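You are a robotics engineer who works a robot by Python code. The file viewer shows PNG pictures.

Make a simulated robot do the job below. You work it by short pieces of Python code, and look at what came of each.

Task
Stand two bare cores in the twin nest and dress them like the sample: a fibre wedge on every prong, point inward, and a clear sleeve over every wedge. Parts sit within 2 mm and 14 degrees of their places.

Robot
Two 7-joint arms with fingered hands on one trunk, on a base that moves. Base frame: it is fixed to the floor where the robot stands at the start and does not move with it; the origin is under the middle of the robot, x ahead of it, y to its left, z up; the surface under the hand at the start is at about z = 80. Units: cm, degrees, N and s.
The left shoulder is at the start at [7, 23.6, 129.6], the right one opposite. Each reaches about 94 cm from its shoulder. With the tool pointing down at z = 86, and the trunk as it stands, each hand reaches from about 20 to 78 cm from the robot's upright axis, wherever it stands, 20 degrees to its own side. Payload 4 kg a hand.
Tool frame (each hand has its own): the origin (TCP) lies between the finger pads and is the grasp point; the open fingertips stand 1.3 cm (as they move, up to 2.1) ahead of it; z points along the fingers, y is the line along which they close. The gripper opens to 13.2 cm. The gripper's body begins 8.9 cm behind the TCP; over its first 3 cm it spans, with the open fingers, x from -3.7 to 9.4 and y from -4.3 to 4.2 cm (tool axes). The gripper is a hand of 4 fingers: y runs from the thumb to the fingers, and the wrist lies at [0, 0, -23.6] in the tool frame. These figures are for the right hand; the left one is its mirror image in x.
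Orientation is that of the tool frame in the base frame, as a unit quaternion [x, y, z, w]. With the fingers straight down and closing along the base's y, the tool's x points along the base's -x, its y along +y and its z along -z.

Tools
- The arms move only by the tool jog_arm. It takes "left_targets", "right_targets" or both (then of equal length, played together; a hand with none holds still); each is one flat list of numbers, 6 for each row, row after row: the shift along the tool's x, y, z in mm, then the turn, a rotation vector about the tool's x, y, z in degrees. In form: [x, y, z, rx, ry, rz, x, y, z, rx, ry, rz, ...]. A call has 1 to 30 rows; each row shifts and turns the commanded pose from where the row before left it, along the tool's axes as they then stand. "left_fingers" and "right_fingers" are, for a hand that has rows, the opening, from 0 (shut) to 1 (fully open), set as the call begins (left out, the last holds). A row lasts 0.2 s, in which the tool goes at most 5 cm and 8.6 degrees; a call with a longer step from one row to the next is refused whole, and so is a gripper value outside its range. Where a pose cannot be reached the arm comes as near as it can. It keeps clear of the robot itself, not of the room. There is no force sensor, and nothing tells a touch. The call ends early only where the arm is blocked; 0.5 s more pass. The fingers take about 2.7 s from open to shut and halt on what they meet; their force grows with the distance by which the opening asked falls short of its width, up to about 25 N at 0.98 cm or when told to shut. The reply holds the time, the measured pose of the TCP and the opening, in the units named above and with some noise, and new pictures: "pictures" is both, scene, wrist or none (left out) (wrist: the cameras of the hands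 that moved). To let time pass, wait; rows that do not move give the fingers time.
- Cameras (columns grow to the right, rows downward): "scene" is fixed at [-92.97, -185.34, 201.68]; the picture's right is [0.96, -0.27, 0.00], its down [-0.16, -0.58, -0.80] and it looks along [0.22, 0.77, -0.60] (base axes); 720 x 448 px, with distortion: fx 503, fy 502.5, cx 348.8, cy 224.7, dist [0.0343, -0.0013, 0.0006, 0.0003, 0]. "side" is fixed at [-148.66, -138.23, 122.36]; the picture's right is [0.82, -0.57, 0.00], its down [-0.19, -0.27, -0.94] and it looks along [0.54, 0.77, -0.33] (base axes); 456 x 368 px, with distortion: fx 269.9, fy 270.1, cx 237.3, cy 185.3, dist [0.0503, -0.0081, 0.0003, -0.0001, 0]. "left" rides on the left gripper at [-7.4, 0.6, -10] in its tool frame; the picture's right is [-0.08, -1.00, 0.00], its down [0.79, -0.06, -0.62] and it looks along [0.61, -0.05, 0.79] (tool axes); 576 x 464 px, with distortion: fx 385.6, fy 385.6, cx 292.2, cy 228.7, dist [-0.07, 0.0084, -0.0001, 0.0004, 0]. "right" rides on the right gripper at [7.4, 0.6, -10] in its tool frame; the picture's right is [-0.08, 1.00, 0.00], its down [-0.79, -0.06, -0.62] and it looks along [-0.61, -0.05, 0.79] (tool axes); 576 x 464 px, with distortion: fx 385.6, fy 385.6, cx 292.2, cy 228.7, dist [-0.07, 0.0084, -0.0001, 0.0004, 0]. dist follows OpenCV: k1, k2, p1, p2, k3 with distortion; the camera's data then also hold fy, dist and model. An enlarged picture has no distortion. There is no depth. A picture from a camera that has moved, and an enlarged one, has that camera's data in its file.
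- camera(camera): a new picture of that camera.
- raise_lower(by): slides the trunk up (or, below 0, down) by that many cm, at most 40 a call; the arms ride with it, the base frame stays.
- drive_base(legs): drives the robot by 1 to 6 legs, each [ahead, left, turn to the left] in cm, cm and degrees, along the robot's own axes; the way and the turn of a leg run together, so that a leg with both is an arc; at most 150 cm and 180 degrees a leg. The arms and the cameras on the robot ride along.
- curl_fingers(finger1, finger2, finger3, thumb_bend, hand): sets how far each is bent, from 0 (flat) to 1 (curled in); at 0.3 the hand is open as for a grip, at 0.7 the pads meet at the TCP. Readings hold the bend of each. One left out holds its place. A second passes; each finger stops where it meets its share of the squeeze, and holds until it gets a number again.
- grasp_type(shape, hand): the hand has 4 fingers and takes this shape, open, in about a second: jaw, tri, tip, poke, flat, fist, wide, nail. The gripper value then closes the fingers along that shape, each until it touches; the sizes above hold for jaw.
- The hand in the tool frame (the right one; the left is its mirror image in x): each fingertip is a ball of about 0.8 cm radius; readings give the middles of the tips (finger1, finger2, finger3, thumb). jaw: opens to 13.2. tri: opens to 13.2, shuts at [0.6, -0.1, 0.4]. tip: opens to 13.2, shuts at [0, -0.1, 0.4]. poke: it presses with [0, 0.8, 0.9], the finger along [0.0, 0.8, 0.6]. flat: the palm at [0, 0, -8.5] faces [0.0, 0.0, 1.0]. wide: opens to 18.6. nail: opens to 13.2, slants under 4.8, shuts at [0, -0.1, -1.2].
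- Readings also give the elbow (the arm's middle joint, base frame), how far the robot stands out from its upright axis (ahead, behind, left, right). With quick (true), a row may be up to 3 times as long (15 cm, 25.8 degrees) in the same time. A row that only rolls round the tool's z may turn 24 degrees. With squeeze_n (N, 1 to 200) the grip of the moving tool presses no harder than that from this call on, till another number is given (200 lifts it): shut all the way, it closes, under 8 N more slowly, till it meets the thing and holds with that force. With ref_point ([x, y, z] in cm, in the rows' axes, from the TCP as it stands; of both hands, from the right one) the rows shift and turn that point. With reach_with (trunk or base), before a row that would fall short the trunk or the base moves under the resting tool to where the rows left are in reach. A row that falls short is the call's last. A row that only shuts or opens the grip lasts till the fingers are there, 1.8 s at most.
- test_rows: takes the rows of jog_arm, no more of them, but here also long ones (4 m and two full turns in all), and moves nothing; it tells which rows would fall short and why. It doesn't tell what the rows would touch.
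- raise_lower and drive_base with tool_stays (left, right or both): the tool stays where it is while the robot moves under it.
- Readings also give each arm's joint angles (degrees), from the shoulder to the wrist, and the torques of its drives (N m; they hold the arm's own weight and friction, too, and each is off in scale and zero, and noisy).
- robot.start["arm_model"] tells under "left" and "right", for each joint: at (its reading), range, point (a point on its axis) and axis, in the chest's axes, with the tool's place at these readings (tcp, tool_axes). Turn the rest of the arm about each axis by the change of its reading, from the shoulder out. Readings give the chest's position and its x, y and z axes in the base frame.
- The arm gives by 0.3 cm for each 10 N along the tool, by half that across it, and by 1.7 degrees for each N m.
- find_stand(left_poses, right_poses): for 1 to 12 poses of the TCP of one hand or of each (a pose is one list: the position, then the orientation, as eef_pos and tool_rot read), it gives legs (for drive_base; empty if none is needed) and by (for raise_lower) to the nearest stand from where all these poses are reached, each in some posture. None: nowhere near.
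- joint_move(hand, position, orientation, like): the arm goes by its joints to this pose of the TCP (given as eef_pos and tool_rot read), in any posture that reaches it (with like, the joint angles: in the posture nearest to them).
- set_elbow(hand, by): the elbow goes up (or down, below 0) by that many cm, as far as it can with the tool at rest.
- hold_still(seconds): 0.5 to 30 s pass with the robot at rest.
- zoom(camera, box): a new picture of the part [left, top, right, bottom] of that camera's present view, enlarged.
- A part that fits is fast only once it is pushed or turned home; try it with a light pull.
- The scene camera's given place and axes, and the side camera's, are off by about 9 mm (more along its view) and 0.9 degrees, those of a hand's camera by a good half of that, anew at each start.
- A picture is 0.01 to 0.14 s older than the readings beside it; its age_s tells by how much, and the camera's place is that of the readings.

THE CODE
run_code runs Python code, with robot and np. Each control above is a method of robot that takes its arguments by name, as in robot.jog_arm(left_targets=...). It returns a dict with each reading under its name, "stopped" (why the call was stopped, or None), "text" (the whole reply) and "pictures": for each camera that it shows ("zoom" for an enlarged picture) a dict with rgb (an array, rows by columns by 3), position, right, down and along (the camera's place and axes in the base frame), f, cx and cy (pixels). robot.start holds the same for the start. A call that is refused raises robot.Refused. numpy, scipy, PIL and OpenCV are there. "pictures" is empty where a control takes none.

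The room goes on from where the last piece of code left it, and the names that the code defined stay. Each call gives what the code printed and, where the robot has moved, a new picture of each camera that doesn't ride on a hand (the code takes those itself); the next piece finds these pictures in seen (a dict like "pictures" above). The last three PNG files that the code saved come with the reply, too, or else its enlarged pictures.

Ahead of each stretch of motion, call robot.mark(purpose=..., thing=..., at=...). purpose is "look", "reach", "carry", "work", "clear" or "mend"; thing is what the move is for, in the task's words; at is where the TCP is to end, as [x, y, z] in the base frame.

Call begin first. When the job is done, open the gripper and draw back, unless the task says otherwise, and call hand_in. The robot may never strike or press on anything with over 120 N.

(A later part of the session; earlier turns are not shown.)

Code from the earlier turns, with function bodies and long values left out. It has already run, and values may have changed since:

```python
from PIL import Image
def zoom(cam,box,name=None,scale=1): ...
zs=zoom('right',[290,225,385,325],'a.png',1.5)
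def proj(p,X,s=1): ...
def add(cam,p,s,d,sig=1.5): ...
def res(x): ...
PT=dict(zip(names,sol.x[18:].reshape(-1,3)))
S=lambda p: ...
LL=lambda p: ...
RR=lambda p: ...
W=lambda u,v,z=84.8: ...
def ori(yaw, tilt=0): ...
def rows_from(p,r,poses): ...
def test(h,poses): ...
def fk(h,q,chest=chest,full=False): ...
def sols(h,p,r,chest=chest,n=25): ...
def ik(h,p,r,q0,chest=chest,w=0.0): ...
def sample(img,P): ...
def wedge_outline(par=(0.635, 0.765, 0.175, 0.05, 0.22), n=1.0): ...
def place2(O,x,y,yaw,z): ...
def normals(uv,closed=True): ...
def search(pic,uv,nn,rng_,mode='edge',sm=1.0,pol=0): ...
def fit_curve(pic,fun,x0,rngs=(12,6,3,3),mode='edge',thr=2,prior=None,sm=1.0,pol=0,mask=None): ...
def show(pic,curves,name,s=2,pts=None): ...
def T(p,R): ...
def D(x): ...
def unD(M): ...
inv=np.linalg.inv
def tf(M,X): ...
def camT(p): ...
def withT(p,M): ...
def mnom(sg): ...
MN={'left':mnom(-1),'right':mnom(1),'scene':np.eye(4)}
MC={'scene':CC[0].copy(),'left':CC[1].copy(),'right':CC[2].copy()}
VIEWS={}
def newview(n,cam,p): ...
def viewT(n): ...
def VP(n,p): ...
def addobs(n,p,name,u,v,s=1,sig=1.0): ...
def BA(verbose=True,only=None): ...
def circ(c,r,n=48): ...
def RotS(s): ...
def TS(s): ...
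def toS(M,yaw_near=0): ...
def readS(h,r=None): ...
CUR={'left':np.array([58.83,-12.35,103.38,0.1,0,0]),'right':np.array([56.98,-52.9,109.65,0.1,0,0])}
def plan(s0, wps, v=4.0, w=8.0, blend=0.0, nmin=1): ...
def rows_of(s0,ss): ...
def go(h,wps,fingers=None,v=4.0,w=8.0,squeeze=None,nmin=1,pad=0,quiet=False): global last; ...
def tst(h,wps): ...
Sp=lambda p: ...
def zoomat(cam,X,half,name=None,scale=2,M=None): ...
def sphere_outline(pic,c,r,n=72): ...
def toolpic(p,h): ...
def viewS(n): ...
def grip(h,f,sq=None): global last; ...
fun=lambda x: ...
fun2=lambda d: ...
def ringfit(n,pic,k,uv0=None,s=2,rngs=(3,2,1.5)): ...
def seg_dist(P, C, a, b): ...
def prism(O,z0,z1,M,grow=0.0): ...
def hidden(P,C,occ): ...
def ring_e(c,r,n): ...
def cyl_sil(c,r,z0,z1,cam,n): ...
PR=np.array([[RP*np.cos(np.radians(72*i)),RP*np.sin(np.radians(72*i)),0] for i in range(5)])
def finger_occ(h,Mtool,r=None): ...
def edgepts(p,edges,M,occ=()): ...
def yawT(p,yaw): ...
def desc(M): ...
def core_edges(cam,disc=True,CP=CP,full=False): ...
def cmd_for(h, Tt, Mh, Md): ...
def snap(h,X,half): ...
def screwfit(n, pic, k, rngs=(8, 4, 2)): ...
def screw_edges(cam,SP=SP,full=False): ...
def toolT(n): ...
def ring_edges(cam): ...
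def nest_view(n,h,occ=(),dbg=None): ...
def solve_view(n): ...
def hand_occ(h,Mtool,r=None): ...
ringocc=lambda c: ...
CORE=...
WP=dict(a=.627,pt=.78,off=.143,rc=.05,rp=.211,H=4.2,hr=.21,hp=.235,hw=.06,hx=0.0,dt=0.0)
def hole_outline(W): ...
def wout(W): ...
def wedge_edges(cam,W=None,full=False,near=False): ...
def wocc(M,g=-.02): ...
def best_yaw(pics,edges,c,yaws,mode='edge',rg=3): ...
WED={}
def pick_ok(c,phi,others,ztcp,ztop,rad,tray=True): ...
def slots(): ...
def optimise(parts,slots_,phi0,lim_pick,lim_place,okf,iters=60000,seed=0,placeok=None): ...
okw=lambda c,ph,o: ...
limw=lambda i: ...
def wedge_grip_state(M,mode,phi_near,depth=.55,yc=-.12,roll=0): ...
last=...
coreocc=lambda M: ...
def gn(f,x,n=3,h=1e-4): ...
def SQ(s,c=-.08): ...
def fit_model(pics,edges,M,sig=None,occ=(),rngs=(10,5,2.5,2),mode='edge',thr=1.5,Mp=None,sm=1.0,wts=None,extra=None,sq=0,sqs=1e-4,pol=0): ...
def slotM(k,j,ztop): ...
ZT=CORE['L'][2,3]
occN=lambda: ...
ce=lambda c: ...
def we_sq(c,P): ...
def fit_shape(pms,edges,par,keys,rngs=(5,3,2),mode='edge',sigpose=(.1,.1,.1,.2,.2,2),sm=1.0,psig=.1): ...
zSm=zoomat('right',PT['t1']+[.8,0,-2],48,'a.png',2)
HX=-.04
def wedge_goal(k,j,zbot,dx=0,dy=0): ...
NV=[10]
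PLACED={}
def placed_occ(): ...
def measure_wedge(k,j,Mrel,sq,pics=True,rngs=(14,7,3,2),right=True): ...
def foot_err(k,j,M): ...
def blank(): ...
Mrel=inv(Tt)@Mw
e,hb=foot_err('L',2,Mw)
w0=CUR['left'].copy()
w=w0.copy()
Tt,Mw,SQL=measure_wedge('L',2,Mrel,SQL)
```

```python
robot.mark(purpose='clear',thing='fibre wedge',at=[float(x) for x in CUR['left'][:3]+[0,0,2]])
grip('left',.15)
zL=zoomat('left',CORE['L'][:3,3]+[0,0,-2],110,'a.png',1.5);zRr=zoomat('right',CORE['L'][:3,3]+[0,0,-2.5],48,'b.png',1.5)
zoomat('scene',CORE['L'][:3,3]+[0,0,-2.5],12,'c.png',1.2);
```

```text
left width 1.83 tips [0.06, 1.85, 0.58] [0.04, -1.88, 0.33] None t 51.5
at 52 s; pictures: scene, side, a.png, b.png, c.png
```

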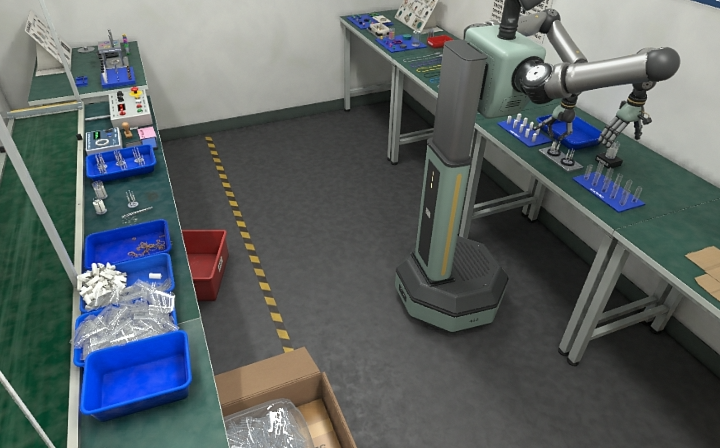

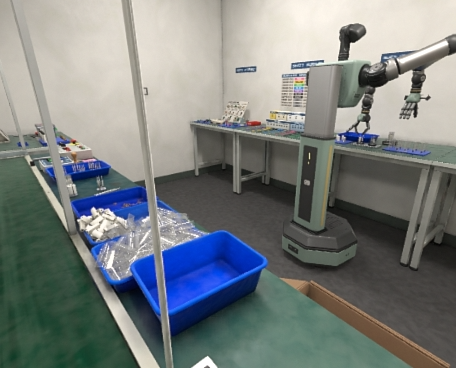

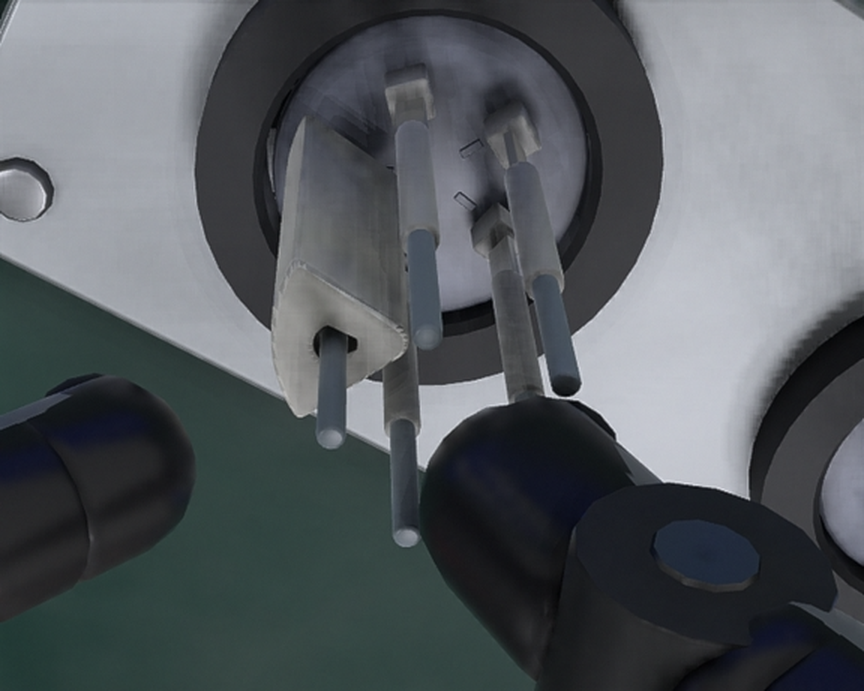

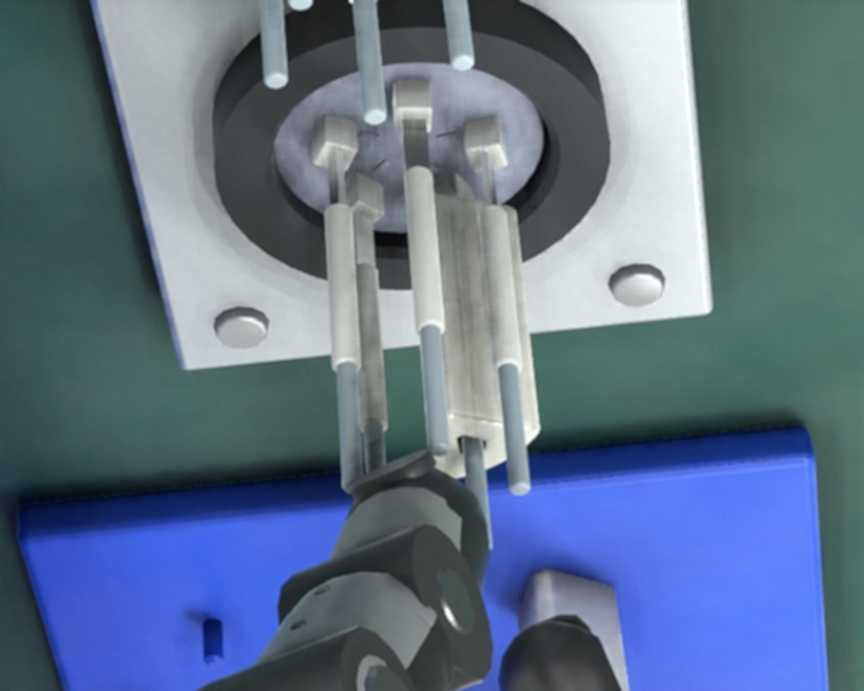

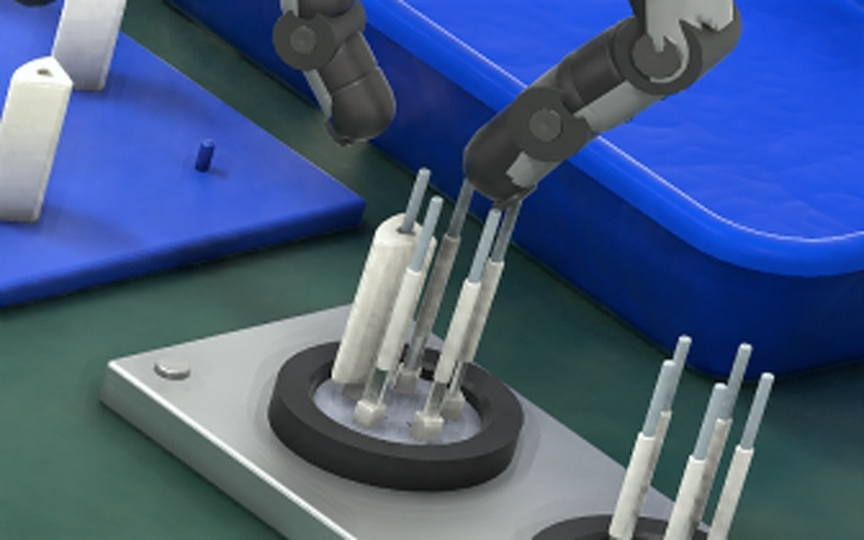

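```python
ZW=-1.72
def check_wedge(k,j,pic=True):
    NV[0]+=1;n='L%d'%NV[0];M0=slotM(k,j,ZT+ZW)@T([-HX,0,0],np.eye(3))
    nest_view(n,'left',occ=occN()+placed_occ()+[wocc(M0)]);Tt=toolT(n);lo=hand_occ('left',Tt)
    p1=VP(n,zoomat('left',CORE[k][:3,3]+[0,0,-2],100));others=[wocc(M) for kk,M in PLACED.items() if kk!=(k,j)]
    Mc,ic=fit_model([p1],ce,CORE[k],sig=[.1,.1,.002,.01,.01,3],occ=lo+others+[wocc(M0,.05)],rngs=(8,4,2))
    if ic['inl']>.3: print('core moved',(desc(Mc)-desc(CORE[k]))[:4]);CORE[k]=yawT(Mc[:3,3]*[1,1,0]+[0,0,ZT],desc(Mc)[3])
    M0=slotM(k,j,ZT+ZW)@T([-HX,0,0],np.eye(3));oc=lo+others+[('cap',tf(CORE[k],c),tf(CORE[k],c+[0,0,-1.6]),.16) for c in PR]+[o for i,o in enumerate(coreocc(CORE[k])) if i!=j]
    best=None
    for dy in(0,-7,7):
        M,info=fit_model([p1],wedge_edges,M0@yawT([0,0,0],dy),Mp=M0,sig=[.04,.04,.1,1,1,10],occ=oc,rngs=(8,4,2),thr=1)
        if best is None or info['inl']>best[1]['inl']: best=M,info
    M,info=best;d=desc(inv(slotM(k,j,ZT))@M@T([HX,0,0],np.eye(3)));print('seated',(k,j),d.round(2),info['inl']);PLACED[(k,j)]=M
    if pic: show(p1,[edgepts(p1,wedge_edges,M,oc)],'c.png',1.3)
    return d
check_wedge('L',2)
# the sample
As=np.array([PT['t%d'%i] for i in range(1,6)]);ms=As.mean(0);ys=np.degrees(np.angle(np.sum(np.exp(5j*np.angle((As-ms)@[1,1j,0])))))/5
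p1=VP('R0',zs);p2=VP('R3',zSm);Ms,info=fit_model([p1,p2],lambda c:(lambda P,t:(P[P[:,2]>-1.6],t[P[:,2]>-1.6]))(*ce(c)),yawT(ms,ys),sig=[.3,.3,.3,.02,.02,5],rngs=(6,3,2));print('sample',desc(Ms),info)
for j in range(5):
    M0=Ms@yawT(PR[j]+[0,0,ZW],72*j)@T([-HX,0,0],np.eye(3))
    top=lambda c:(lambda P,t,k:(P[P[:,2]>-.1],t[P[:,2]>-.1]))(*wedge_edges(c,None,True))
    M,info=fit_model([p1,p2],top,M0,sig=[.1,.1,.2,.02,.02,3],rngs=(5,3,2));print(j,desc(inv(Ms@yawT(PR[j],72*j))@M@T([HX,0,0],np.eye(3))),info['per'])
rest={i:M for i,M in WED.items() if i!=10};sl=[s for s in slots() if (s[0],s[1]) not in PLACED]
for sd in range(3): print(optimise(rest,sl,121,limw,(15,335),okw,seed=sd,iters=40000))
```

```text
L16 marks {'rL': 0.4, 'rR': 0.9, 's4': 0.6} d [ 0.1  -0.03 -0.04  0.03 -0.   -0.05]
seated ('L', 2) [-0.12  0.02 -1.72  2.84 -0.46  0.71] 0.41
sample [ 73.674 -30.541  89.953 -12.87   -0.001  -0.   ] {'med': 0.25, 'inl': 0.32, 'n': 93, 'per': [0.41, 0.23], 'sq': 0.0}
0 [-0.079 -0.13  -1.579 -0.684 -0.    -0.   ] [0.21, 0.2]
1 [ 0.024 -0.003 -1.713 -1.029 -0.001 -0.001] [0.33, 0.29]
2 [ 0.019 -0.    -1.69  -2.302  0.     0.   ] [0.18, 0.31]
3 [ 0.051  0.019 -1.639 -0.269 -0.001 -0.001] [0.43, 0.26]
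4 [ 0.01  -0.026 -1.655  0.638 -0.002  0.   ] [0.29, 0.33]
(np.float64(153.245975), [(7, 1, 'R', 4, 57, 130), (1, 1, 'R', 0, 204, 202), (2, 1, 'L', 0, 207, 159), (9, 0, 'L', 1, 114, 51), (3, 1, 'L', 4, 101, 87), (5, 0, 'L', 3, 115, 195), (6, 0, 'R', 3, 234, 238), (4, 0, 'R', 2, 198, 166), (8, 0, 'R', 1, 113, 94)])
(np.float64(153.05186666666668), [(1, 1, 'L', 0, 204, 159), (3, 1, 'L', 4, 101, 87), (5, 0, 'L', 3, 115, 195), (2, 1, 'R', 0, 207, 202), (6, 0, 'R', 3, 234, 238), (4, 0, 'R', 2, 198, 166), (8, 0, 'R', 1, 113, 94), (7, 1, 'R', 4, 57, 130), (9, 0, 'L', 1, 114, 51)])
(np.float64(153.25295), [(1, 1, 'L', 0, 204, 159), (3, 1, 'R', 4, 101, 130), (5, 0, 'R', 2, 115, 166), (2, 1, 'R', 0, 207, 202), (4, 0, 'R', 3, 198, 238), (6, 0, 'L', 3, 234, 195), (8, 0, 'L', 1, 113, 51), (7, 1, 'L', 4, 57, 87), (9, 0, 'R', 1, 114, 94)])
at 52 s; pictures: c.png
```

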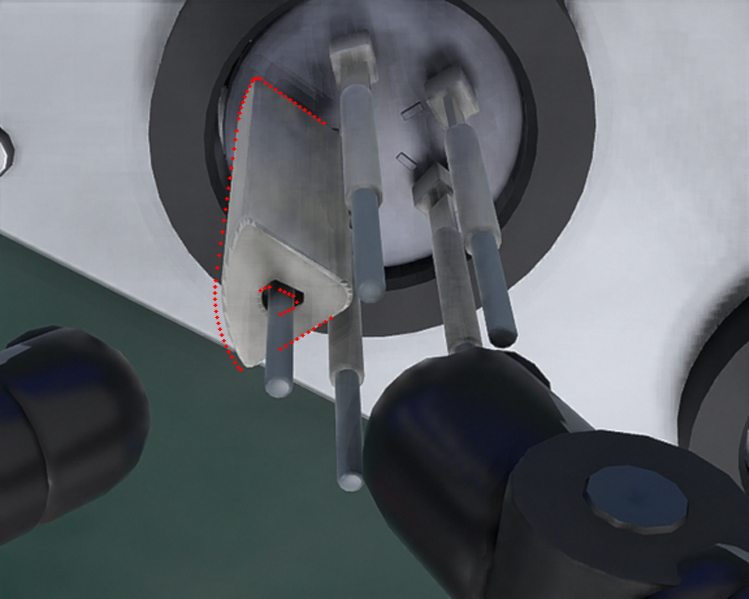

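```python
n='L16';Tt=toolT(n);lo=hand_occ('left',Tt)
zq=zoomat('left',CORE['L'][:3,3]+[0,0,-2],100);p1=VP(n,zq)
nest_view('R16','right',occ=occN()+lo+placed_occ());p3=VP('R16',zoomat('right',CORE['L'][:3,3]+[0,0,-2.5],48));p3['sm']=1.5
oc=lo+[wocc(PLACED[('L',2)],.05)]
Mc,ic=fit_model([p1,p3],ce,CORE['L'],sig=[.3,.3,.1,2,2,5],occ=oc,rngs=(16,10,5,3,2));print(desc(Mc)-desc(CORE['L']),ic, 'disc',tf(Mc,[0,0,-6.6])-PT['rL'])
M0=Mc@yawT(PR[2]+[0,0,ZW],144)@T([-HX,0,0],np.eye(3));oc2=lo+coreocc(Mc)[:2]+coreocc(Mc)[3:]+[('cap',tf(Mc,PR[2]),tf(Mc,PR[2]+[0,0,-1.6]),.16)]
M,info=fit_model([p1,p3],wedge_edges,M0,sig=[.1,.1,.1,2,2,10],occ=oc2,rngs=(8,4,2),thr=1,sqs=.05);print(desc(inv(Mc@yawT(PR[2],144))@M@T([HX,0,0],np.eye(3))),info)
show(p1,[edgepts(p1,wedge_edges,M@SQ(info['sq']),oc2),edgepts(p1,ce,Mc,oc)],'a.png',2);show(p3,[edgepts(p3,wedge_edges,M,oc2),edgepts(p3,ce,Mc,oc)],'b.png',2);
```

```text
R16 marks {'rL': 0.9, 'rR': 1.6, 's1': 1.8, 's2': 0.8, 's3': 0.5, 's4': 0.4} d [ 0.08 -0.06  0.04  0.02  0.13  0.  ]
[ 0.183 -0.142  0.049 -0.352  1.241 -1.071] {'med': 0.2, 'inl': 0.59, 'n': 212, 'per': [0.59, 0.6], 'sq': 0.0} disc [ 0.031 -0.011 -0.669]
[-0.015 -0.042 -1.684  2.914  0.064 -0.135] {'med': 0.11, 'inl': 0.73, 'n': 97, 'per': [0.82, 0.57], 'sq': -0.003}
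at 52 s; pictures: a.png, b.png
```

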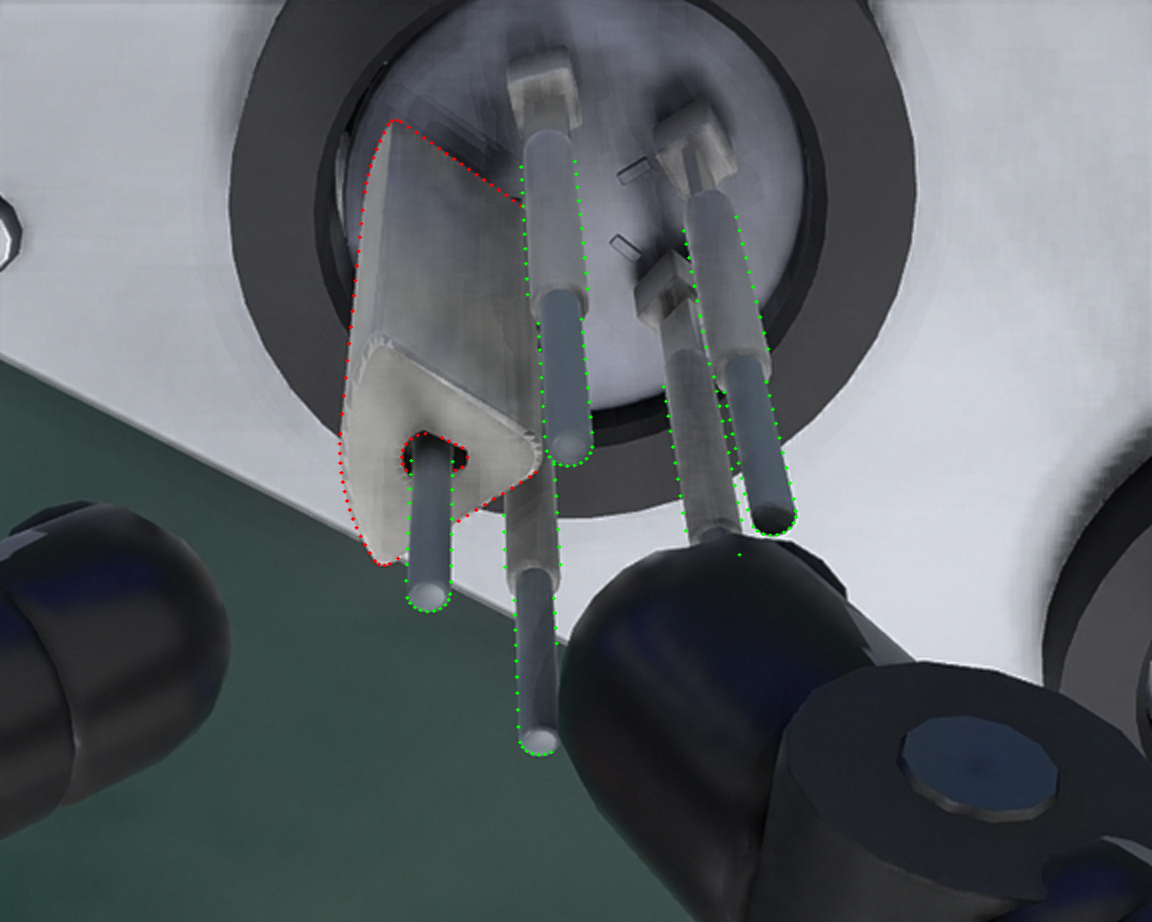

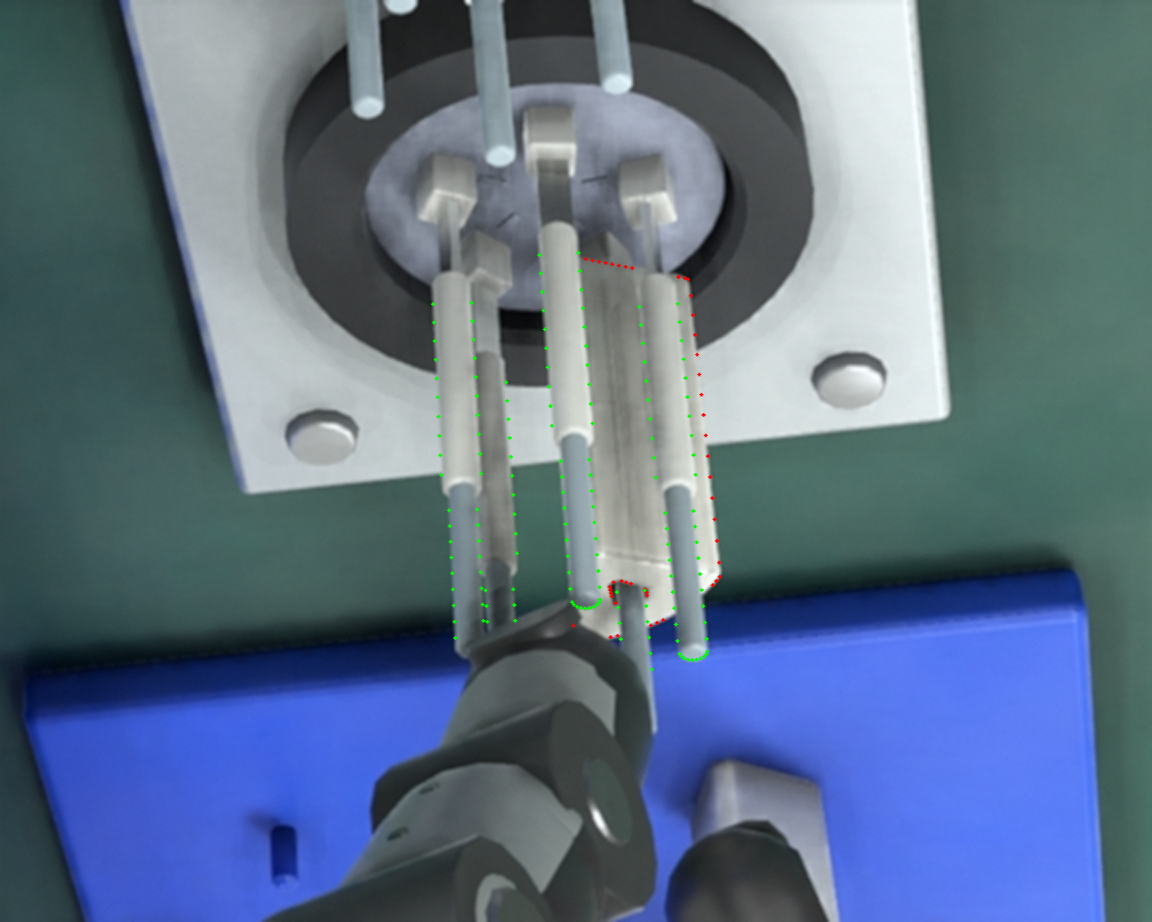

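```python
PLACED[('L',2)]=CORE['L']@inv(Mc)@M
LEFT_W=set(range(1,10));SLV={};LEFT_S=set()
def obstacles(skip=None):
    o=[(WED[i][:2,3],1.05,85.02,'w%d'%i) for i in LEFT_W if ('w',i)!=skip]
    o+=[(CORE[k][:2,3],2.05,ZT+.35,'core'+k) for k in'LR' if ('c',k)!=skip]+[(np.array([73.7,-30.5]),2.2,90.4,'sample')]
    o+=[(SLV[i][:2,3],1.3,SLV[i][2,3],'s%d'%i) for i in LEFT_S if ('s',i)!=skip]
    return o
def clearance(h,wps,held=None,skip=None,open_=2.0,s0=None):
    ss=plan(CUR[h] if s0 is None else s0,wps,.5,2);sg=1 if h=='right' else -1
    B=[([0,open_,.55],.95),([0,-open_,.4],.95),([0,open_+1.6,-1],1.05),([0,-open_-1.2,-1.3],1.05)]+[([x,y,z],.85) for x in(-2.3,2.3) for y,z in((8.8,-.1),(10.3,-1.15),(7.3,-1.8))]
    if held: B+=[([0,0,held-1.1],1.1)]
    best=(9,None)
    for s in ss:
        P=tf(TS(s),[b[0] for b in B])
        for n,(p,b) in enumerate(zip(P,B)):
            hl=held and n==len(B)-1
            for c,r,zt,nm in obstacles(skip):
                dh=np.linalg.norm(p[:2]-c)-r;dz=p[2]-zt
                d=max(dh,dz)-b[1] if hl else np.hypot(max(dh,0),max(dz,0))-b[1]
                if d<best[0]: best=(round(d,2),nm,n,s[:4].round(1).tolist())
            if -19<p[1]<11.5:
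                d=np.hypot(max(61.1-.1*p[1]-p[0],0),max(p[2]-85.3,0))-b[1]
                if d<best[0]: best=(round(d,2),'tray',n,s[:4].round(1).tolist())
    return best
OFFW=np.array([-.16,.11,.06,-.2,-.2,.2]);ROLL=-4.5
def lerp(a,b,t,z=None):
    c=a+(b-a)*t
    if z is not None: c[2]=z
    return c
def approach_wedge(i,mode,phi):
    g=wedge_grip_state(WED[i],mode,phi,.4,-.06,ROLL);hv=g-OFFW;hv[2]+=2.1
    a=CUR['left'].copy();a[2]+=1.2;b=lerp(a,hv,.12,a[2]+.8);c=lerp(a,hv,.9,90.3);c[3:]=hv[3:]
    wps=[a,b,c,hv];cl=clearance('left',wps[1:],s0=a);print('clear',cl);assert cl[0]>.25
    robot.mark(purpose='clear',thing='fibre wedge',at=[float(x) for x in a[:3]])
    robot.mark(purpose='reach',thing='fibre wedge',at=[float(x) for x in g[:3]])
    go('left',wps,v=[1.0,3,4,2],pad=1)
    return look_wedge(i,mode,phi)
def look_wedge(i,mode,phi):
    NV[0]+=1;n='L%d'%NV[0];z=zoomat('left',tf(WED[i],[0,0,-1.5]),75);newview(n,'left',z);p=VP(n,z);Tt=toolT(n)
    Mw,info=fit_model([p],wedge_edges,WED[i],sig=[.3,.3,.1,.05,.05,5],rngs=(20,10,5,2),occ=finger_occ('left',Tt));print('wedge',i,(desc(Mw)-desc(WED[i]))[:4],info['inl'])
    assert info['inl']>.45
    addobs(n,z,'w%d'%i,*proj(p,Mw[:3,3])[0],1,.6)
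    g=wedge_grip_state(Mw,mode,phi,.4,-.06,ROLL);w=toS(TS(CUR['left'])@inv(Tt)@TS(g),CUR['left'][3]);w[4:]=CUR['left'][4:]
    return g,w,Mw
def grip_wedge(i,g,w,Mw):
    w0=w.copy();w0[2]+=1.2
    cl=clearance('left',[w0,w],skip=('w',i));print('clear',cl);assert cl[0]>.1
    go('left',[w0,w],v=.9);grip('left',0,2.5)
    q=toolpic(zoom('left',[215,115,375,285]),'left');Mrel=inv(TS(g))@Mw;fo=finger_occ('left',np.eye(4))
    M2,info=fit_model([q],wedge_edges,Mrel,sig=[.3,.3,.2,3,3,10],occ=fo,rngs=(24,14,7,3,2),sq=.09,sqs=.05);print('in hand',unD(inv(Mrel)@M2).round(2),M2[:3,3].round(2),info['inl'],info['sq'])
    show(q,[edgepts(q,wedge_edges,M2@SQ(info['sq']),fo)],'b.png',1.2)
    LEFT_W.discard(i);return M2,info['sq'],info['inl']
g,w,Mw=approach_wedge(1,1,204)
nest_view('R17','right',occ=occN()+placed_occ());p3=VP('R17',zoomat('right',CORE['L'][:3,3]+[0,0,-2.5],48));p3['sm']=1.5
Mc,ic=fit_model([p3],ce,CORE['L'],sig=[.3,.3,.02,2,2,5],occ=placed_occ(),rngs=(10,5,3,2));print('core',desc(Mc)-desc(CORE['L']),ic)
show(p3,[edgepts(p3,ce,Mc,placed_occ())],'a.png',1.2)
Mrel,SQL,ok=grip_wedge(1,g,w,Mw)
```

```text
clear (np.float64(0.65), 'coreL', 1, [53.9, -16.6, 90.7, 30.9])
left cmd [ 50.04  14.62  87.06 113.85  -4.3   -0.2 ] read-cmd [-0.06 -0.    0.18  0.01 -0.12 -0.07] w 1.84 j [95.9, 65.7, -120.0, 117.9, -68.2, -5.0, -16.5] t 55.7
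wedge 1 [ 0.109 -0.021 -0.077  1.786] 0.81
R17 marks {'rL': 0.6, 'rR': 0.5, 's1': 1.8, 's2': 1.3, 's3': 0.6, 's4': 0.8} d [-0.01 -0.01 -0.09  0.01  0.    0.07]
core [ 0.058 -0.026 -0.008 -0.34   0.065 -0.071] {'med': 0.14, 'inl': 0.55, 'n': 115, 'per': [0.55], 'sq': 0.0}
clear (np.float64(1.16), 'w6', 3, [50.0, 14.9, 84.8, 115.6])
left cmd [ 50.02  14.9   84.79 115.57  -4.3   -0.2 ] read-cmd [ 0.17 -0.01 -0.01 -0.31 -0.27 -0.16] w 1.84 j [94.1, 64.4, -122.8, 115.2, -64.1, -6.1, -16.8] t 56.8
left width 0.77 tips [0.06, 1.32, 0.59] [-0.1, -1.41, 0.34] None t 57.9
in hand [ 0.06  0.07  0.14 -0.19  1.    0.31] [-0.07 -0.17 -0.13] 0.82 0.09
at 58 s; pictures: scene, side, a.png, b.png
```

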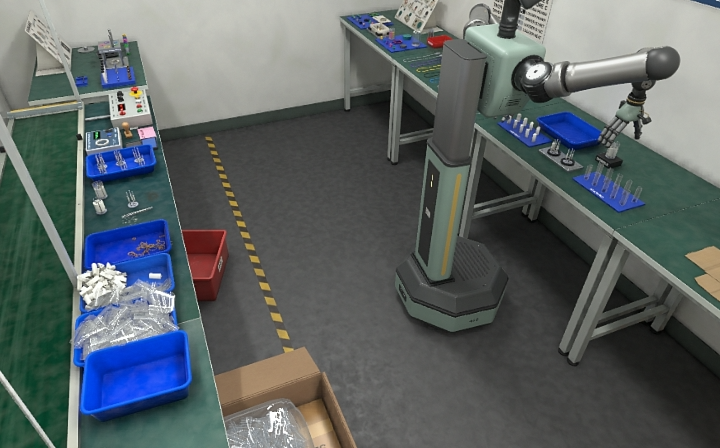

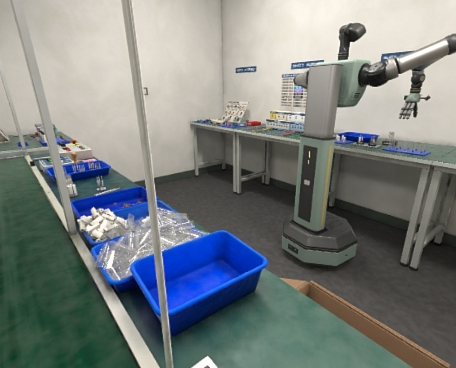

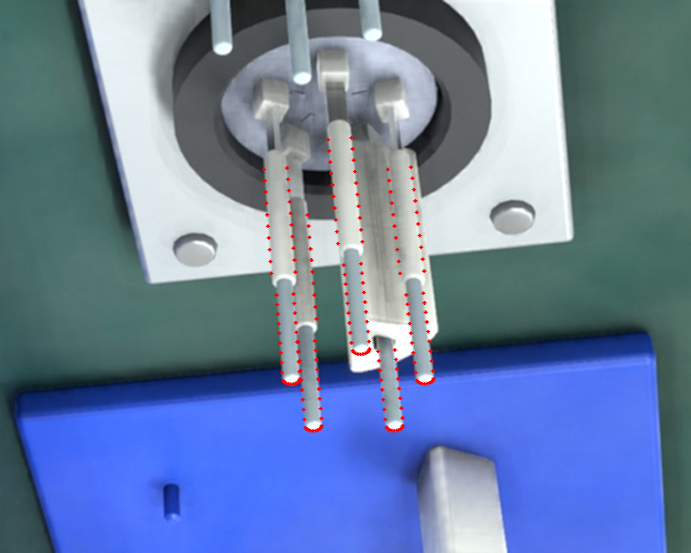

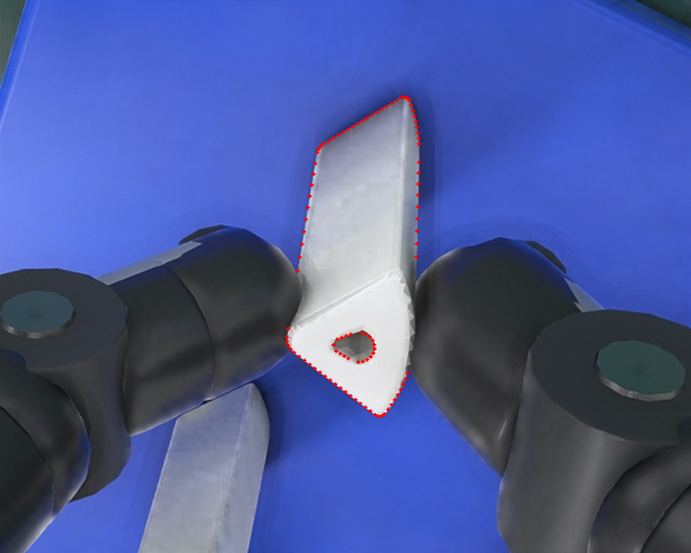

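```python
def set_core(k,Mc):
    old=CORE[k];CORE[k]=yawT(Mc[:3,3]*[1,1,0]+[0,0,ZT],desc(Mc)[3])
    for kk in PLACED:
        if kk[0]==k: PLACED[kk]=CORE[k]@inv(old)@PLACED[kk]
set_core('L',Mc)
OFFN=np.array([-.1,.03,.1,-.1,0,.15])
def carry_wedge(k,j,Mrel,phi):
    tg=toS(wedge_goal(k,j,ZT+.9)@inv(Mrel),phi-90)-OFFN
    a=CUR['left'].copy();a[2]+=2.2;b=lerp(a,tg,.04,90.6);c=lerp(a,tg,.3,93.0);d=lerp(a,tg,.92,tg[2]+.8);d[3:]=tg[3:]
    wps=[a,b,c,d,tg];cl=clearance('left',wps[1:-1],held=4.0,s0=a);print('clear',cl);assert cl[0]>.25
    robot.mark(purpose='carry',thing='fibre wedge',at=[float(tg[0]),float(tg[1]),float(tg[2]-3)])
    go('left',wps,v=[1.1,3,3.5,3.5,1],pad=1)
def measure_wedge(k,j,Mrel,sq,pics=True,rngs=(14,7,3,2),right=True):
    NV[0]+=1;n='L%d'%NV[0];Tt=TS(readS('left'))
    nest_view(n,'left',occ=occN()+[wocc(Tt@Mrel,.1)]+placed_occ());Tt=toolT(n)
    zL=zoom('left',[215,100,375,285]);zc_=zoomat('left',CORE[k][:3,3]+[0,0,-1.5],85)
    p1=VP(n,zL);p2=VP(n,zc_);fo=finger_occ('left',Tt);lo=hand_occ('left',Tt)
    best=None
    for rg in (rngs,(28,20)+tuple(rngs)):
        M,info=fit_model([p1],wedge_edges,Tt@Mrel,sig=[.15,.15,.1,5,5,10],occ=fo+occN(),rngs=rg,sq=sq,sqs=.05)
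        if best is None or info['inl']>best[1]['inl']: best=M,info
        if info['inl']>.62: break
    M,info=best
    oc=[wocc(M,.05)]+lo+placed_occ();ps_=[p2]
    if right:
        nr='R%d'%NV[0];nest_view(nr,'right',occ=occN()+lo+placed_occ()+[wocc(M)])
        p3=VP(nr,zoomat('right',tf(CORE[k],PR[j])+[0,0,.3],48));p3['sm']=1.5;ps_.append(p3)
    Mc,ic=fit_model(ps_,ce,CORE[k],sig=[.1,.1,.002,.01,.01,3],occ=oc,rngs=(8,4,2))
    print('core moved',(desc(Mc)-desc(CORE[k]))[:4],ic['per'],'' if ic['inl']>.3 else 'BAD CORE FIT')
    if ic['inl']>.3: set_core(k,Mc)
    rel=lambda M:inv(slotM(k,j,ZT))@M
    def rep(t,M,info):
        Rr=rel(M);b=tf(Rr,[HX,0,-WP['H']-.03]);d=desc(Rr)
        print(t,'foot',b.round(3),'yaw,lean',d[3:].round(1),info['per'],info['sq'])
    rep('left  ',M,info)
    if right:
        M_,i_=fit_model([p1,p3],wedge_edges,M,sig=[.2,.2,.2,5,5,10],occ=lo+occN()+placed_occ(),rngs=(6,3,2),sq=info['sq'],sqs=.05);rep('stereo',M_,i_)
        if i_['per'][0]>info['per'][0]-.1: M,info=M_,i_
    print('slip',unD(inv(Mrel)@inv(Tt)@M).round(2),'tool-cmd',(viewS(n)-CUR['left']).round(2))
    if pics:
        ims=[show(p,[edgepts(p,wedge_edges,M@SQ(info['sq']),lo),edgepts(p,ce,CORE[k],oc)],None,1) for p in [p1]+ps_[1:]]
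        Image.fromarray(np.hstack([i[:460] for i in ims])).save('a.png')
    MEAS.update(inl=info['per'][0],core=ic['inl'])
    return Tt,M,info['sq']
MEAS={}
carry_wedge('L',0,Mrel,159)
Tt,Mw,SQL=measure_wedge('L',0,Mrel,SQL)
```

```text
clear (np.float64(1.05), 'coreL', 10, [54.7, -14.1, 93.6, 71.1])
left cmd [ 55.42 -18.39  92.84  68.51  -3.47  -0.37] read-cmd [-0.13 -0.09 -0.02  0.3   0.2   0.08] w 0.72 j [100.9, 9.2, -113.4, 102.8, -68.0, 8.6, -19.0] t 62.3
L18 marks {'rL': 0.2, 's2': 0.1} d [ 0.13  0.12 -0.   -0.03  0.03 -0.01]
R18 marks {'rL': 1.1, 'rR': 0.3, 's1': 0.1, 's2': 1.0, 's3': 0.8, 's4': 0.5} d [ 0.14 -0.09 -0.02  0.05  0.01  0.  ]
core moved [-0.005  0.01  -0.002  0.037] [0.67, 0.46] 
left   foot [-0.003 -0.159  0.781] yaw,lean [ 0.5 -0.2 -0.1] [0.75] 0.142
stereo foot [-0.003 -0.142  0.809] yaw,lean [ 0.6 -0.2 -0.1] [0.8, 0.43] 0.144
slip [-0.01  0.02  0.03  0.08 -0.03  0.27] tool-cmd [-0.17 -0.12 -0.02  0.24  0.16  0.16]
at 62 s; pictures: scene, side, a.png
```

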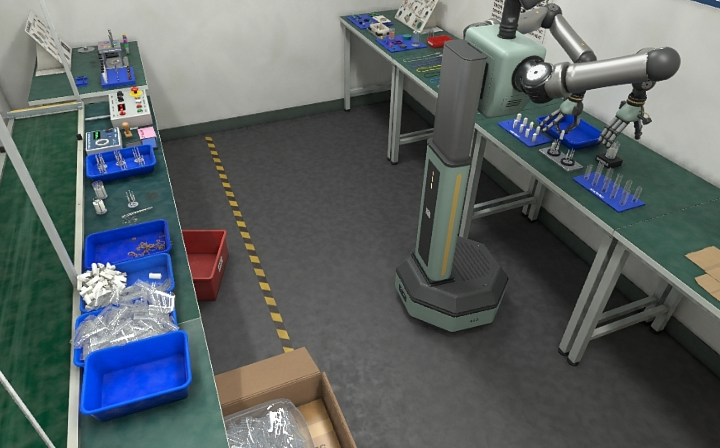

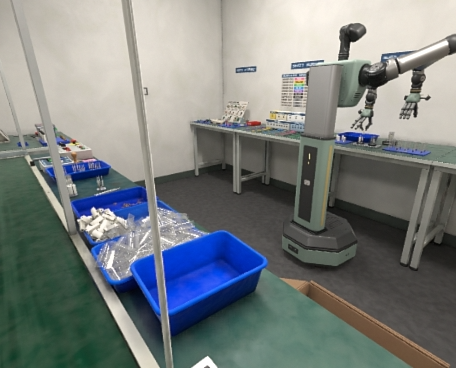

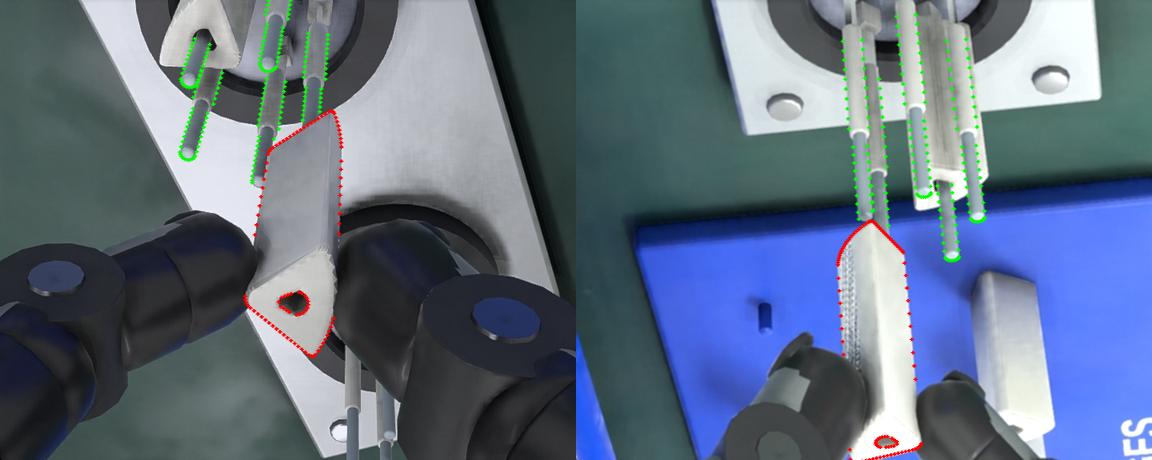

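```python
def thread(k,j,Tt,Mw,sq,tol=.075):
    for it in range(4):
        e,hb=foot_err(k,j,Mw);Mrel=inv(Tt)@Mw;d=desc(inv(slotM(k,j,ZT))@Mw)
        rot=abs(d[3])>2.5 or np.hypot(d[4],d[5])>1.2
        if np.linalg.norm(e)<tol and hb<.55 and not rot: break
        zn=max(min(hb-.05,.25),.12)
        if rot: w=cmd_for('left',Tt,Mw,wedge_goal(k,j,ZT+zn))
        else: w=CUR['left'].copy();w[:3]-=e*(1 if it==0 else .85);w[2]-=hb-zn
        go('left',[w],v=.3,w=1.5,pad=1,quiet=True)
        Tt,Mw,sq=measure_wedge(k,j,Mrel,sq,pics=False,rngs=(6,3,2));assert MEAS['inl']>.5 and MEAS['core']>.3
    else: raise RuntimeError('not aligned')
    w0=CUR['left'].copy();w0[:3]-=e*.7;w0[2]-=max(hb-.05,.1);w=w0.copy();w[2]=CUR['left'][2]-hb-.45
    go('left',[w0,w],v=.2,pad=1,quiet=True)
    Tt,Mw,sq=measure_wedge(k,j,Mrel,sq,rngs=(10,6,3,2))
    e,hb=foot_err(k,j,Mw);sl=unD(inv(Mrel)@inv(Tt)@Mw)
    ok=hb<-.22 and np.linalg.norm(e)<.14 and abs(sl[2])<.1 and np.abs(sl[3:5]).max()<2 and MEAS['inl']>.5
    print('THREADED' if ok else 'NOT SURE',e,hb);return ok,Tt,Mw,sq
def slide_release(k,j,Tt,Mw,sq):
    e,hb=foot_err(k,j,Mw);Mrel=inv(Tt)@Mw
    F=tf(Tt,last['left_fingertips'])[[1,3]];c=CORE[k][:2,3];inner=F[np.argmin(np.linalg.norm(F[:,:2]-c,axis=1))]
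    dz=min(inner[2]-(ZT+1.35),2.3+hb)
    w0=CUR['left'].copy();w0[:3]-=e*.9;w0[2]-=.5;w=w0.copy();w[2]=CUR['left'][2]-dz
    go('left',[w0,w],v=.45,quiet=True);print('foot at',hb-dz)
    q=toolpic(zoom('left',[215,100,375,285]),'left')
    M2,info=fit_model([q],wedge_edges,Mrel,sig=[.15,.15,.1,5,5,10],occ=finger_occ('left',np.eye(4)),rngs=(10,6,3,2),sq=sq,sqs=.03);sl=unD(inv(Mrel)@M2);print('slip',sl.round(2),info['inl'])
    assert info['inl']>.45 and abs(sl[2])<.3
    robot.mark(purpose='clear',thing='fibre wedge',at=[float(x) for x in CUR['left'][:3]+[0,0,1.2]])
    grip('left',.16)
    return check_wedge(k,j)
def check_wedge(k,j,pic=True):
    NV[0]+=1;n='L%d'%NV[0];M0=slotM(k,j,ZT+ZW)@T([-HX,0,0],np.eye(3))
    nest_view(n,'left',occ=occN()+placed_occ()+[wocc(M0)]);Tt=toolT(n);lo=hand_occ('left',Tt)
    p1=VP(n,zoomat('left',CORE[k][:3,3]+[0,0,-2],100));others=[wocc(M) for kk,M in PLACED.items() if kk!=(k,j)]
    Mc,ic=fit_model([p1],ce,CORE[k],sig=[.1,.1,.02,.5,.5,3],occ=lo+others+[wocc(M0,.05)],rngs=(14,8,4,2))
    print('core',(desc(Mc)-desc(CORE[k])),ic['inl'])
    M0=Mc@yawT(PR[j]+[0,0,ZW],72*j)@T([-HX,0,0],np.eye(3));oc=lo+others+[('cap',tf(Mc,c),tf(Mc,c+[0,0,-1.6]),.16) for c in PR]+[o for i,o in enumerate(coreocc(Mc)) if i!=j]
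    best=None
    for dy in(0,-7,7):
        M,info=fit_model([p1],wedge_edges,M0@yawT([0,0,0],dy),Mp=M0,sig=[.04,.04,.1,1,1,10],occ=oc,rngs=(8,4,2),thr=1)
        if best is None or info['inl']>best[1]['inl']: best=M,info
    M,info=best;d=desc(inv(Mc@yawT(PR[j],72*j))@M@T([HX,0,0],np.eye(3)));print('SEATED',(k,j),d.round(2),info['inl']);PLACED[(k,j)]=CORE[k]@inv(Mc)@M
    if pic: show(p1,[edgepts(p1,wedge_edges,M,oc)],'c.png',1.2)
    return d,info['inl']
ZW=-1.69
ok,Tt,Mw,SQL=thread('L',0,Tt,Mw,SQL)
if ok: slide_release('L',0,Tt,Mw,SQL)
```

```text
L19 marks {'rL': 0.1} d [ 0.18  0.   -0.05 -0.    0.03 -0.  ]
R19 marks {'rL': 1.1, 'rR': 0.3, 's2': 0.8, 's3': 0.6, 's4': 0.7} d [ 0.13 -0.09 -0.01  0.05  0.01  0.01]
core moved [-0.001 -0.004 -0.001  0.056] [0.59, 0.6] 
left   foot [-0.034  0.078  0.302] yaw,lean [ 0.2 -0.  -0.1] [0.8] 0.141
stereo foot [-0.028  0.076  0.285] yaw,lean [ 0.5 -0.2 -0.2] [0.75, 0.56] 0.138
slip [-0.   -0.02 -0.02  0.05 -0.06  0.12] tool-cmd [-0.17 -0.03  0.04  0.12  0.07  0.07]
L20 marks {'rL': 0.1} d [ 0.05  0.07 -0.02 -0.02  0.01 -0.  ]
R20 marks {'rL': 1.2, 'rR': 0.3, 's1': 0.2, 's2': 0.9, 's3': 0.8, 's4': 0.6} d [ 0.13 -0.09 -0.02  0.05  0.01  0.02]
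core moved [ 0.005  0.    -0.001 -0.076] [0.4, 0.54] 
left   foot [0.001 0.035 0.171] yaw,lean [ 0.4 -0.  -0.2] [0.79] 0.139
stereo foot [0.001 0.069 0.236] yaw,lean [ 0.4 -0.   0. ] [0.76, 0.36] 0.145
slip [ 0.    0.05  0.06 -0.25  0.1  -0.33] tool-cmd [-0.14 -0.01 -0.02  0.27  0.03  0.07]
L21 marks {} d [0. 0. 0. 0. 0. 0.]
R21 marks {'rL': 0.9, 'rR': 0.3, 's1': 0.1, 's2': 0.9, 's3': 0.8, 's4': 0.6} d [ 0.11 -0.09 -0.02  0.05  0.02  0.01]
core moved [-0.008  0.079  0.    -0.024] [0.24, 0.45] 
left   foot [ 0.315 -0.082 -0.516] yaw,lean [ 0.5 -0.1 -0.1] [0.82] 0.14
stereo foot [ 0.315 -0.081 -0.512] yaw,lean [ 0.4 -0.1 -0.1] [0.8, 0.04] 0.141
slip [ 0.   -0.03 -0.04  0.05  0.02  0.02] tool-cmd [ 0.11 -0.12 -0.05  0.25  0.14 -0.02]
NOT SURE [ 0.264 -0.19   0.   ] -0.5121147545823752
at 65 s; pictures: scene, side, a.png
```

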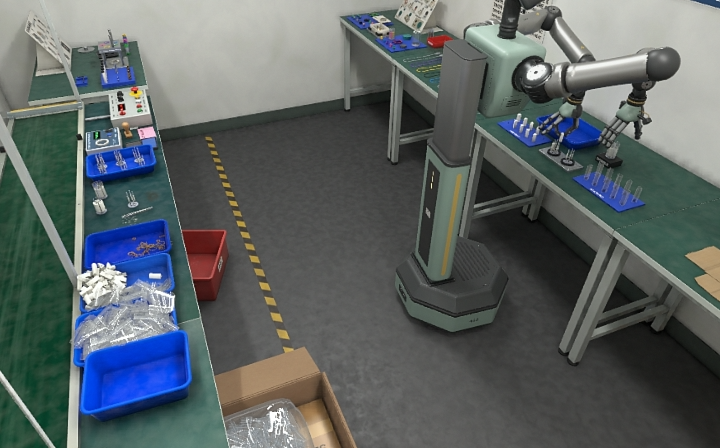

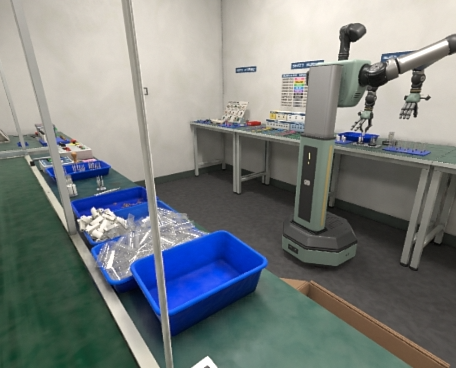

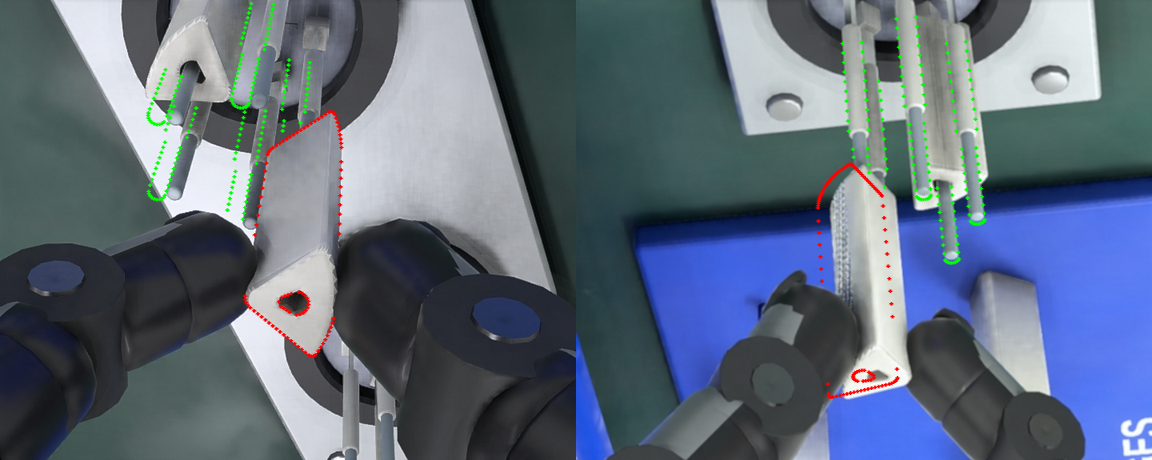

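```python
LASTOFF={'left':np.array([-.14,-.01,0.02,.2,.05,.07]),'right':np.zeros(6)}
def world_edges(cam,cores='LR',tipsonly=False):
    E=[]
    for k in('rL','rR'):
        P,t=ring_edges(None);E.append((P+PT[k],t))
    for k in('s1','s2','s3','s4'):
        P,t=screw_edges(cam-PT[k]);E.append((P+PT[k],t))
    P=np.vstack([e[0] for e in E]);t=np.vstack([e[1] for e in E]);kk=~hidden(P,cam,occN());E=[(P[kk],t[kk])]
    for k in cores:
        P,t=core_edges(tf(inv(CORE[k]),cam),False);P=tf(CORE[k],P);t=t@CORE[k][:3,:3].T
        if tipsonly: kk=P[:,2]>ZT-1.6;P,t=P[kk],t[kk]
        E.append((P,t))
    return np.vstack([e[0] for e in E]),np.vstack([e[1] for e in E])
def locate(h,held_occ=lambda Tt:[],cores='LR',extra_occ=(),halfs=None):
    """true tool pose from nest + cores seen by this hand's camera"""
    NV[0]+=1;n=h[0].upper()+str(NV[0]);full=robot.camera(camera=h)['pictures'][h];newview(n,h,full);H,W_=full['rgb'].shape[:2]
    rd=toS(VIEWS[n]['Tr'],CUR[h][3]);dr=CUR[h]+LASTOFF[h];s=np.r_[.45*rd[:3]+.55*dr[:3],rd[3:]];T0=TS(s)
    cam=lambda Tt:Tt@MN[h]@D(MC[h]);p=withT(full,cam(T0));pics=[]
    for X,r in [(CORE[k][:3,3]+[0,0,-3],4.2) for k in'LR']+[(PT[k],1.5) for k in('s1','s2','s3','s4')]:
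        dep=(X-p['position'])@p['along']
        if dep<4: continue
        uv=proj(p,X)[0];half=max(r*p['f']/dep,48);mg=-.5*half if r>2 else 6
        if not(mg<uv[0]<W_-mg and mg<uv[1]<H-mg): continue
        if r<2 and (hidden(X[None],p['position'],hand_occ(h,T0))[0] or any(np.all(np.abs(proj(q,X)[0]-[288,230])<[270,215]) for q in pics)): continue
        half=min(half,200);hv=half*H/W_;u=np.clip(uv[0],half,W_-half);v=np.clip(uv[1],hv,H-hv)
        z=withT(zoom(h,[round(u-half),round(v-hv),round(u+half),round(v+hv)]),cam(T0));z['sm']=1.0 if h=='left' else 1.4;z['rs']=min(1,max(z['f']/dep/110,.4));pics.append(z)
    occ=hand_occ(h,T0)+held_occ(T0)+placed_occ()+list(extra_occ);Ti=inv(T0)
    def E(c):
        P,t=world_edges(tf(T0,c),cores,tipsonly=bool(SPLACED));return tf(Ti,P),t@T0[:3,:3]
    best=None
    for rg in((10,6,3,2),(24,14,8,4,2)):
        M,info=fit_model(pics,E,T0,sig=[.1,.1,.1,.12,.12,.12],occ=occ,rngs=rg,thr=1)
        if best is None or info['inl']>best[1]['inl']: best=M,info
        if info['inl']>.5: break
    M,info=best;Tt=T0@inv(M)@T0;VIEWS[n]['d']=unD(inv(VIEWS[n]['Tr'])@Tt);o=toS(Tt,CUR[h][3])-CUR[h]
    if info['inl']>.3: LASTOFF[h]=o
    print(n,'fit',info['inl'],info['n'],'tool-cmd',o.round(2));MEAS['loc'+h]=info['inl']
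    return n,Tt
SPLACED={}
def measure_wedge(k,j,Mrel,sq,pics=True,rngs=(14,7,3,2)):
    Tt=TS(CUR['left']+LASTOFF['left']);lo=hand_occ('left',Tt);zL=zoom('left',[215,100,375,285]);q=toolpic(zL,'left');best=None
    for rg in (rngs,(28,20)+tuple(rngs)):
        M,info=fit_model([q],wedge_edges,Mrel,sig=[.15,.15,.1,5,5,10],occ=finger_occ('left',np.eye(4)),rngs=rg,sq=sq,sqs=.05)
        if best is None or info['inl']>best[1]['inl']: best=M,info
        if info['inl']>.62: break
    Mr,info=best
    nr,_=locate('right',cores='',extra_occ=lo+[wocc(Tt@Mr,.1)])
    p3=VP(nr,zoomat('right',tf(CORE[k],PR[j])+[0,0,-.3],48));p3['sm']=1.5
    Mc,ic=fit_model([p3],ce,CORE[k],sig=[.05,.05,.002,.01,.01,1.5],occ=[wocc(Tt@Mr,.1)]+lo+placed_occ(),rngs=(8,4,2))
    dc=(desc(Mc)-desc(CORE[k]))[:4]
    if ic['inl']>.35 and (np.abs(dc[:2]).max()>.025 or abs(dc[3])>.5): print('core moved',dc,ic['inl']);set_core(k,Mc)
    n,Tt=locate('left',lambda Tt:[wocc(Tt@Mr,.05)]);lo=hand_occ('left',Tt);M=Tt@Mr;p1=VP(n,zL)
    def rep(t,M,info):
        Rr=inv(slotM(k,j,ZT))@M;print(t,'foot',tf(Rr,[HX,0,-WP['H']-.03]).round(3),'yaw,lean',desc(Rr)[3:].round(1),info['per'],info['sq'])
    rep('  left  ',M,info)
    M_,i_=fit_model([p1,p3],wedge_edges,M,sig=[.1,.1,.1,5,5,10],occ=lo+occN()+placed_occ(),rngs=(6,3,2),sq=info['sq'],sqs=.05);rep('  stereo',M_,i_)
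    if i_['per'][0]>info['per'][0]-.1 and i_['per'][-1]>.25: M=M@D(.5*unD(inv(M)@M_))
    print('  slip',unD(inv(Mrel)@inv(Tt)@M).round(2))
    if pics:
        oc=[wocc(M,.05)]+lo+placed_occ()
        ims=[show(p,[edgepts(p,wedge_edges,M@SQ(info['sq']),lo),edgepts(p,ce,CORE[k],oc)],None,1) for p in [p1,p3]]
        Image.fromarray(np.hstack([i[:460] for i in ims])).save('a.png')
    MEAS.update(inl=info['per'][0],core=MEAS['locleft'])
    return Tt,M,info['sq']
set_core('L',T([0.008,-.079,0],np.eye(3))@CORE['L'])
Mrel=inv(Tt)@Mw
Tt,Mw,SQL=measure_wedge('L',0,Mrel,SQL)
```

```text
R22 fit 0.52 332 tool-cmd [ 0.06 -0.14 -0.08  0.    0.16 -0.17]
L23 fit 0.6 352 tool-cmd [-0.15 -0.1  -0.03  0.24  0.15  0.05]
  left   foot [ 0.028 -0.094 -0.507] yaw,lean [ 0.4 -0.1 -0.1] [0.8] 0.14
  stereo foot [ 0.029 -0.081 -0.49 ] yaw,lean [ 0.4 -0.2 -0.1] [0.8, 0.41] 0.144
  slip [-0.   -0.   -0.    0.05 -0.02 -0.01]
at 65 s; pictures: a.png
```

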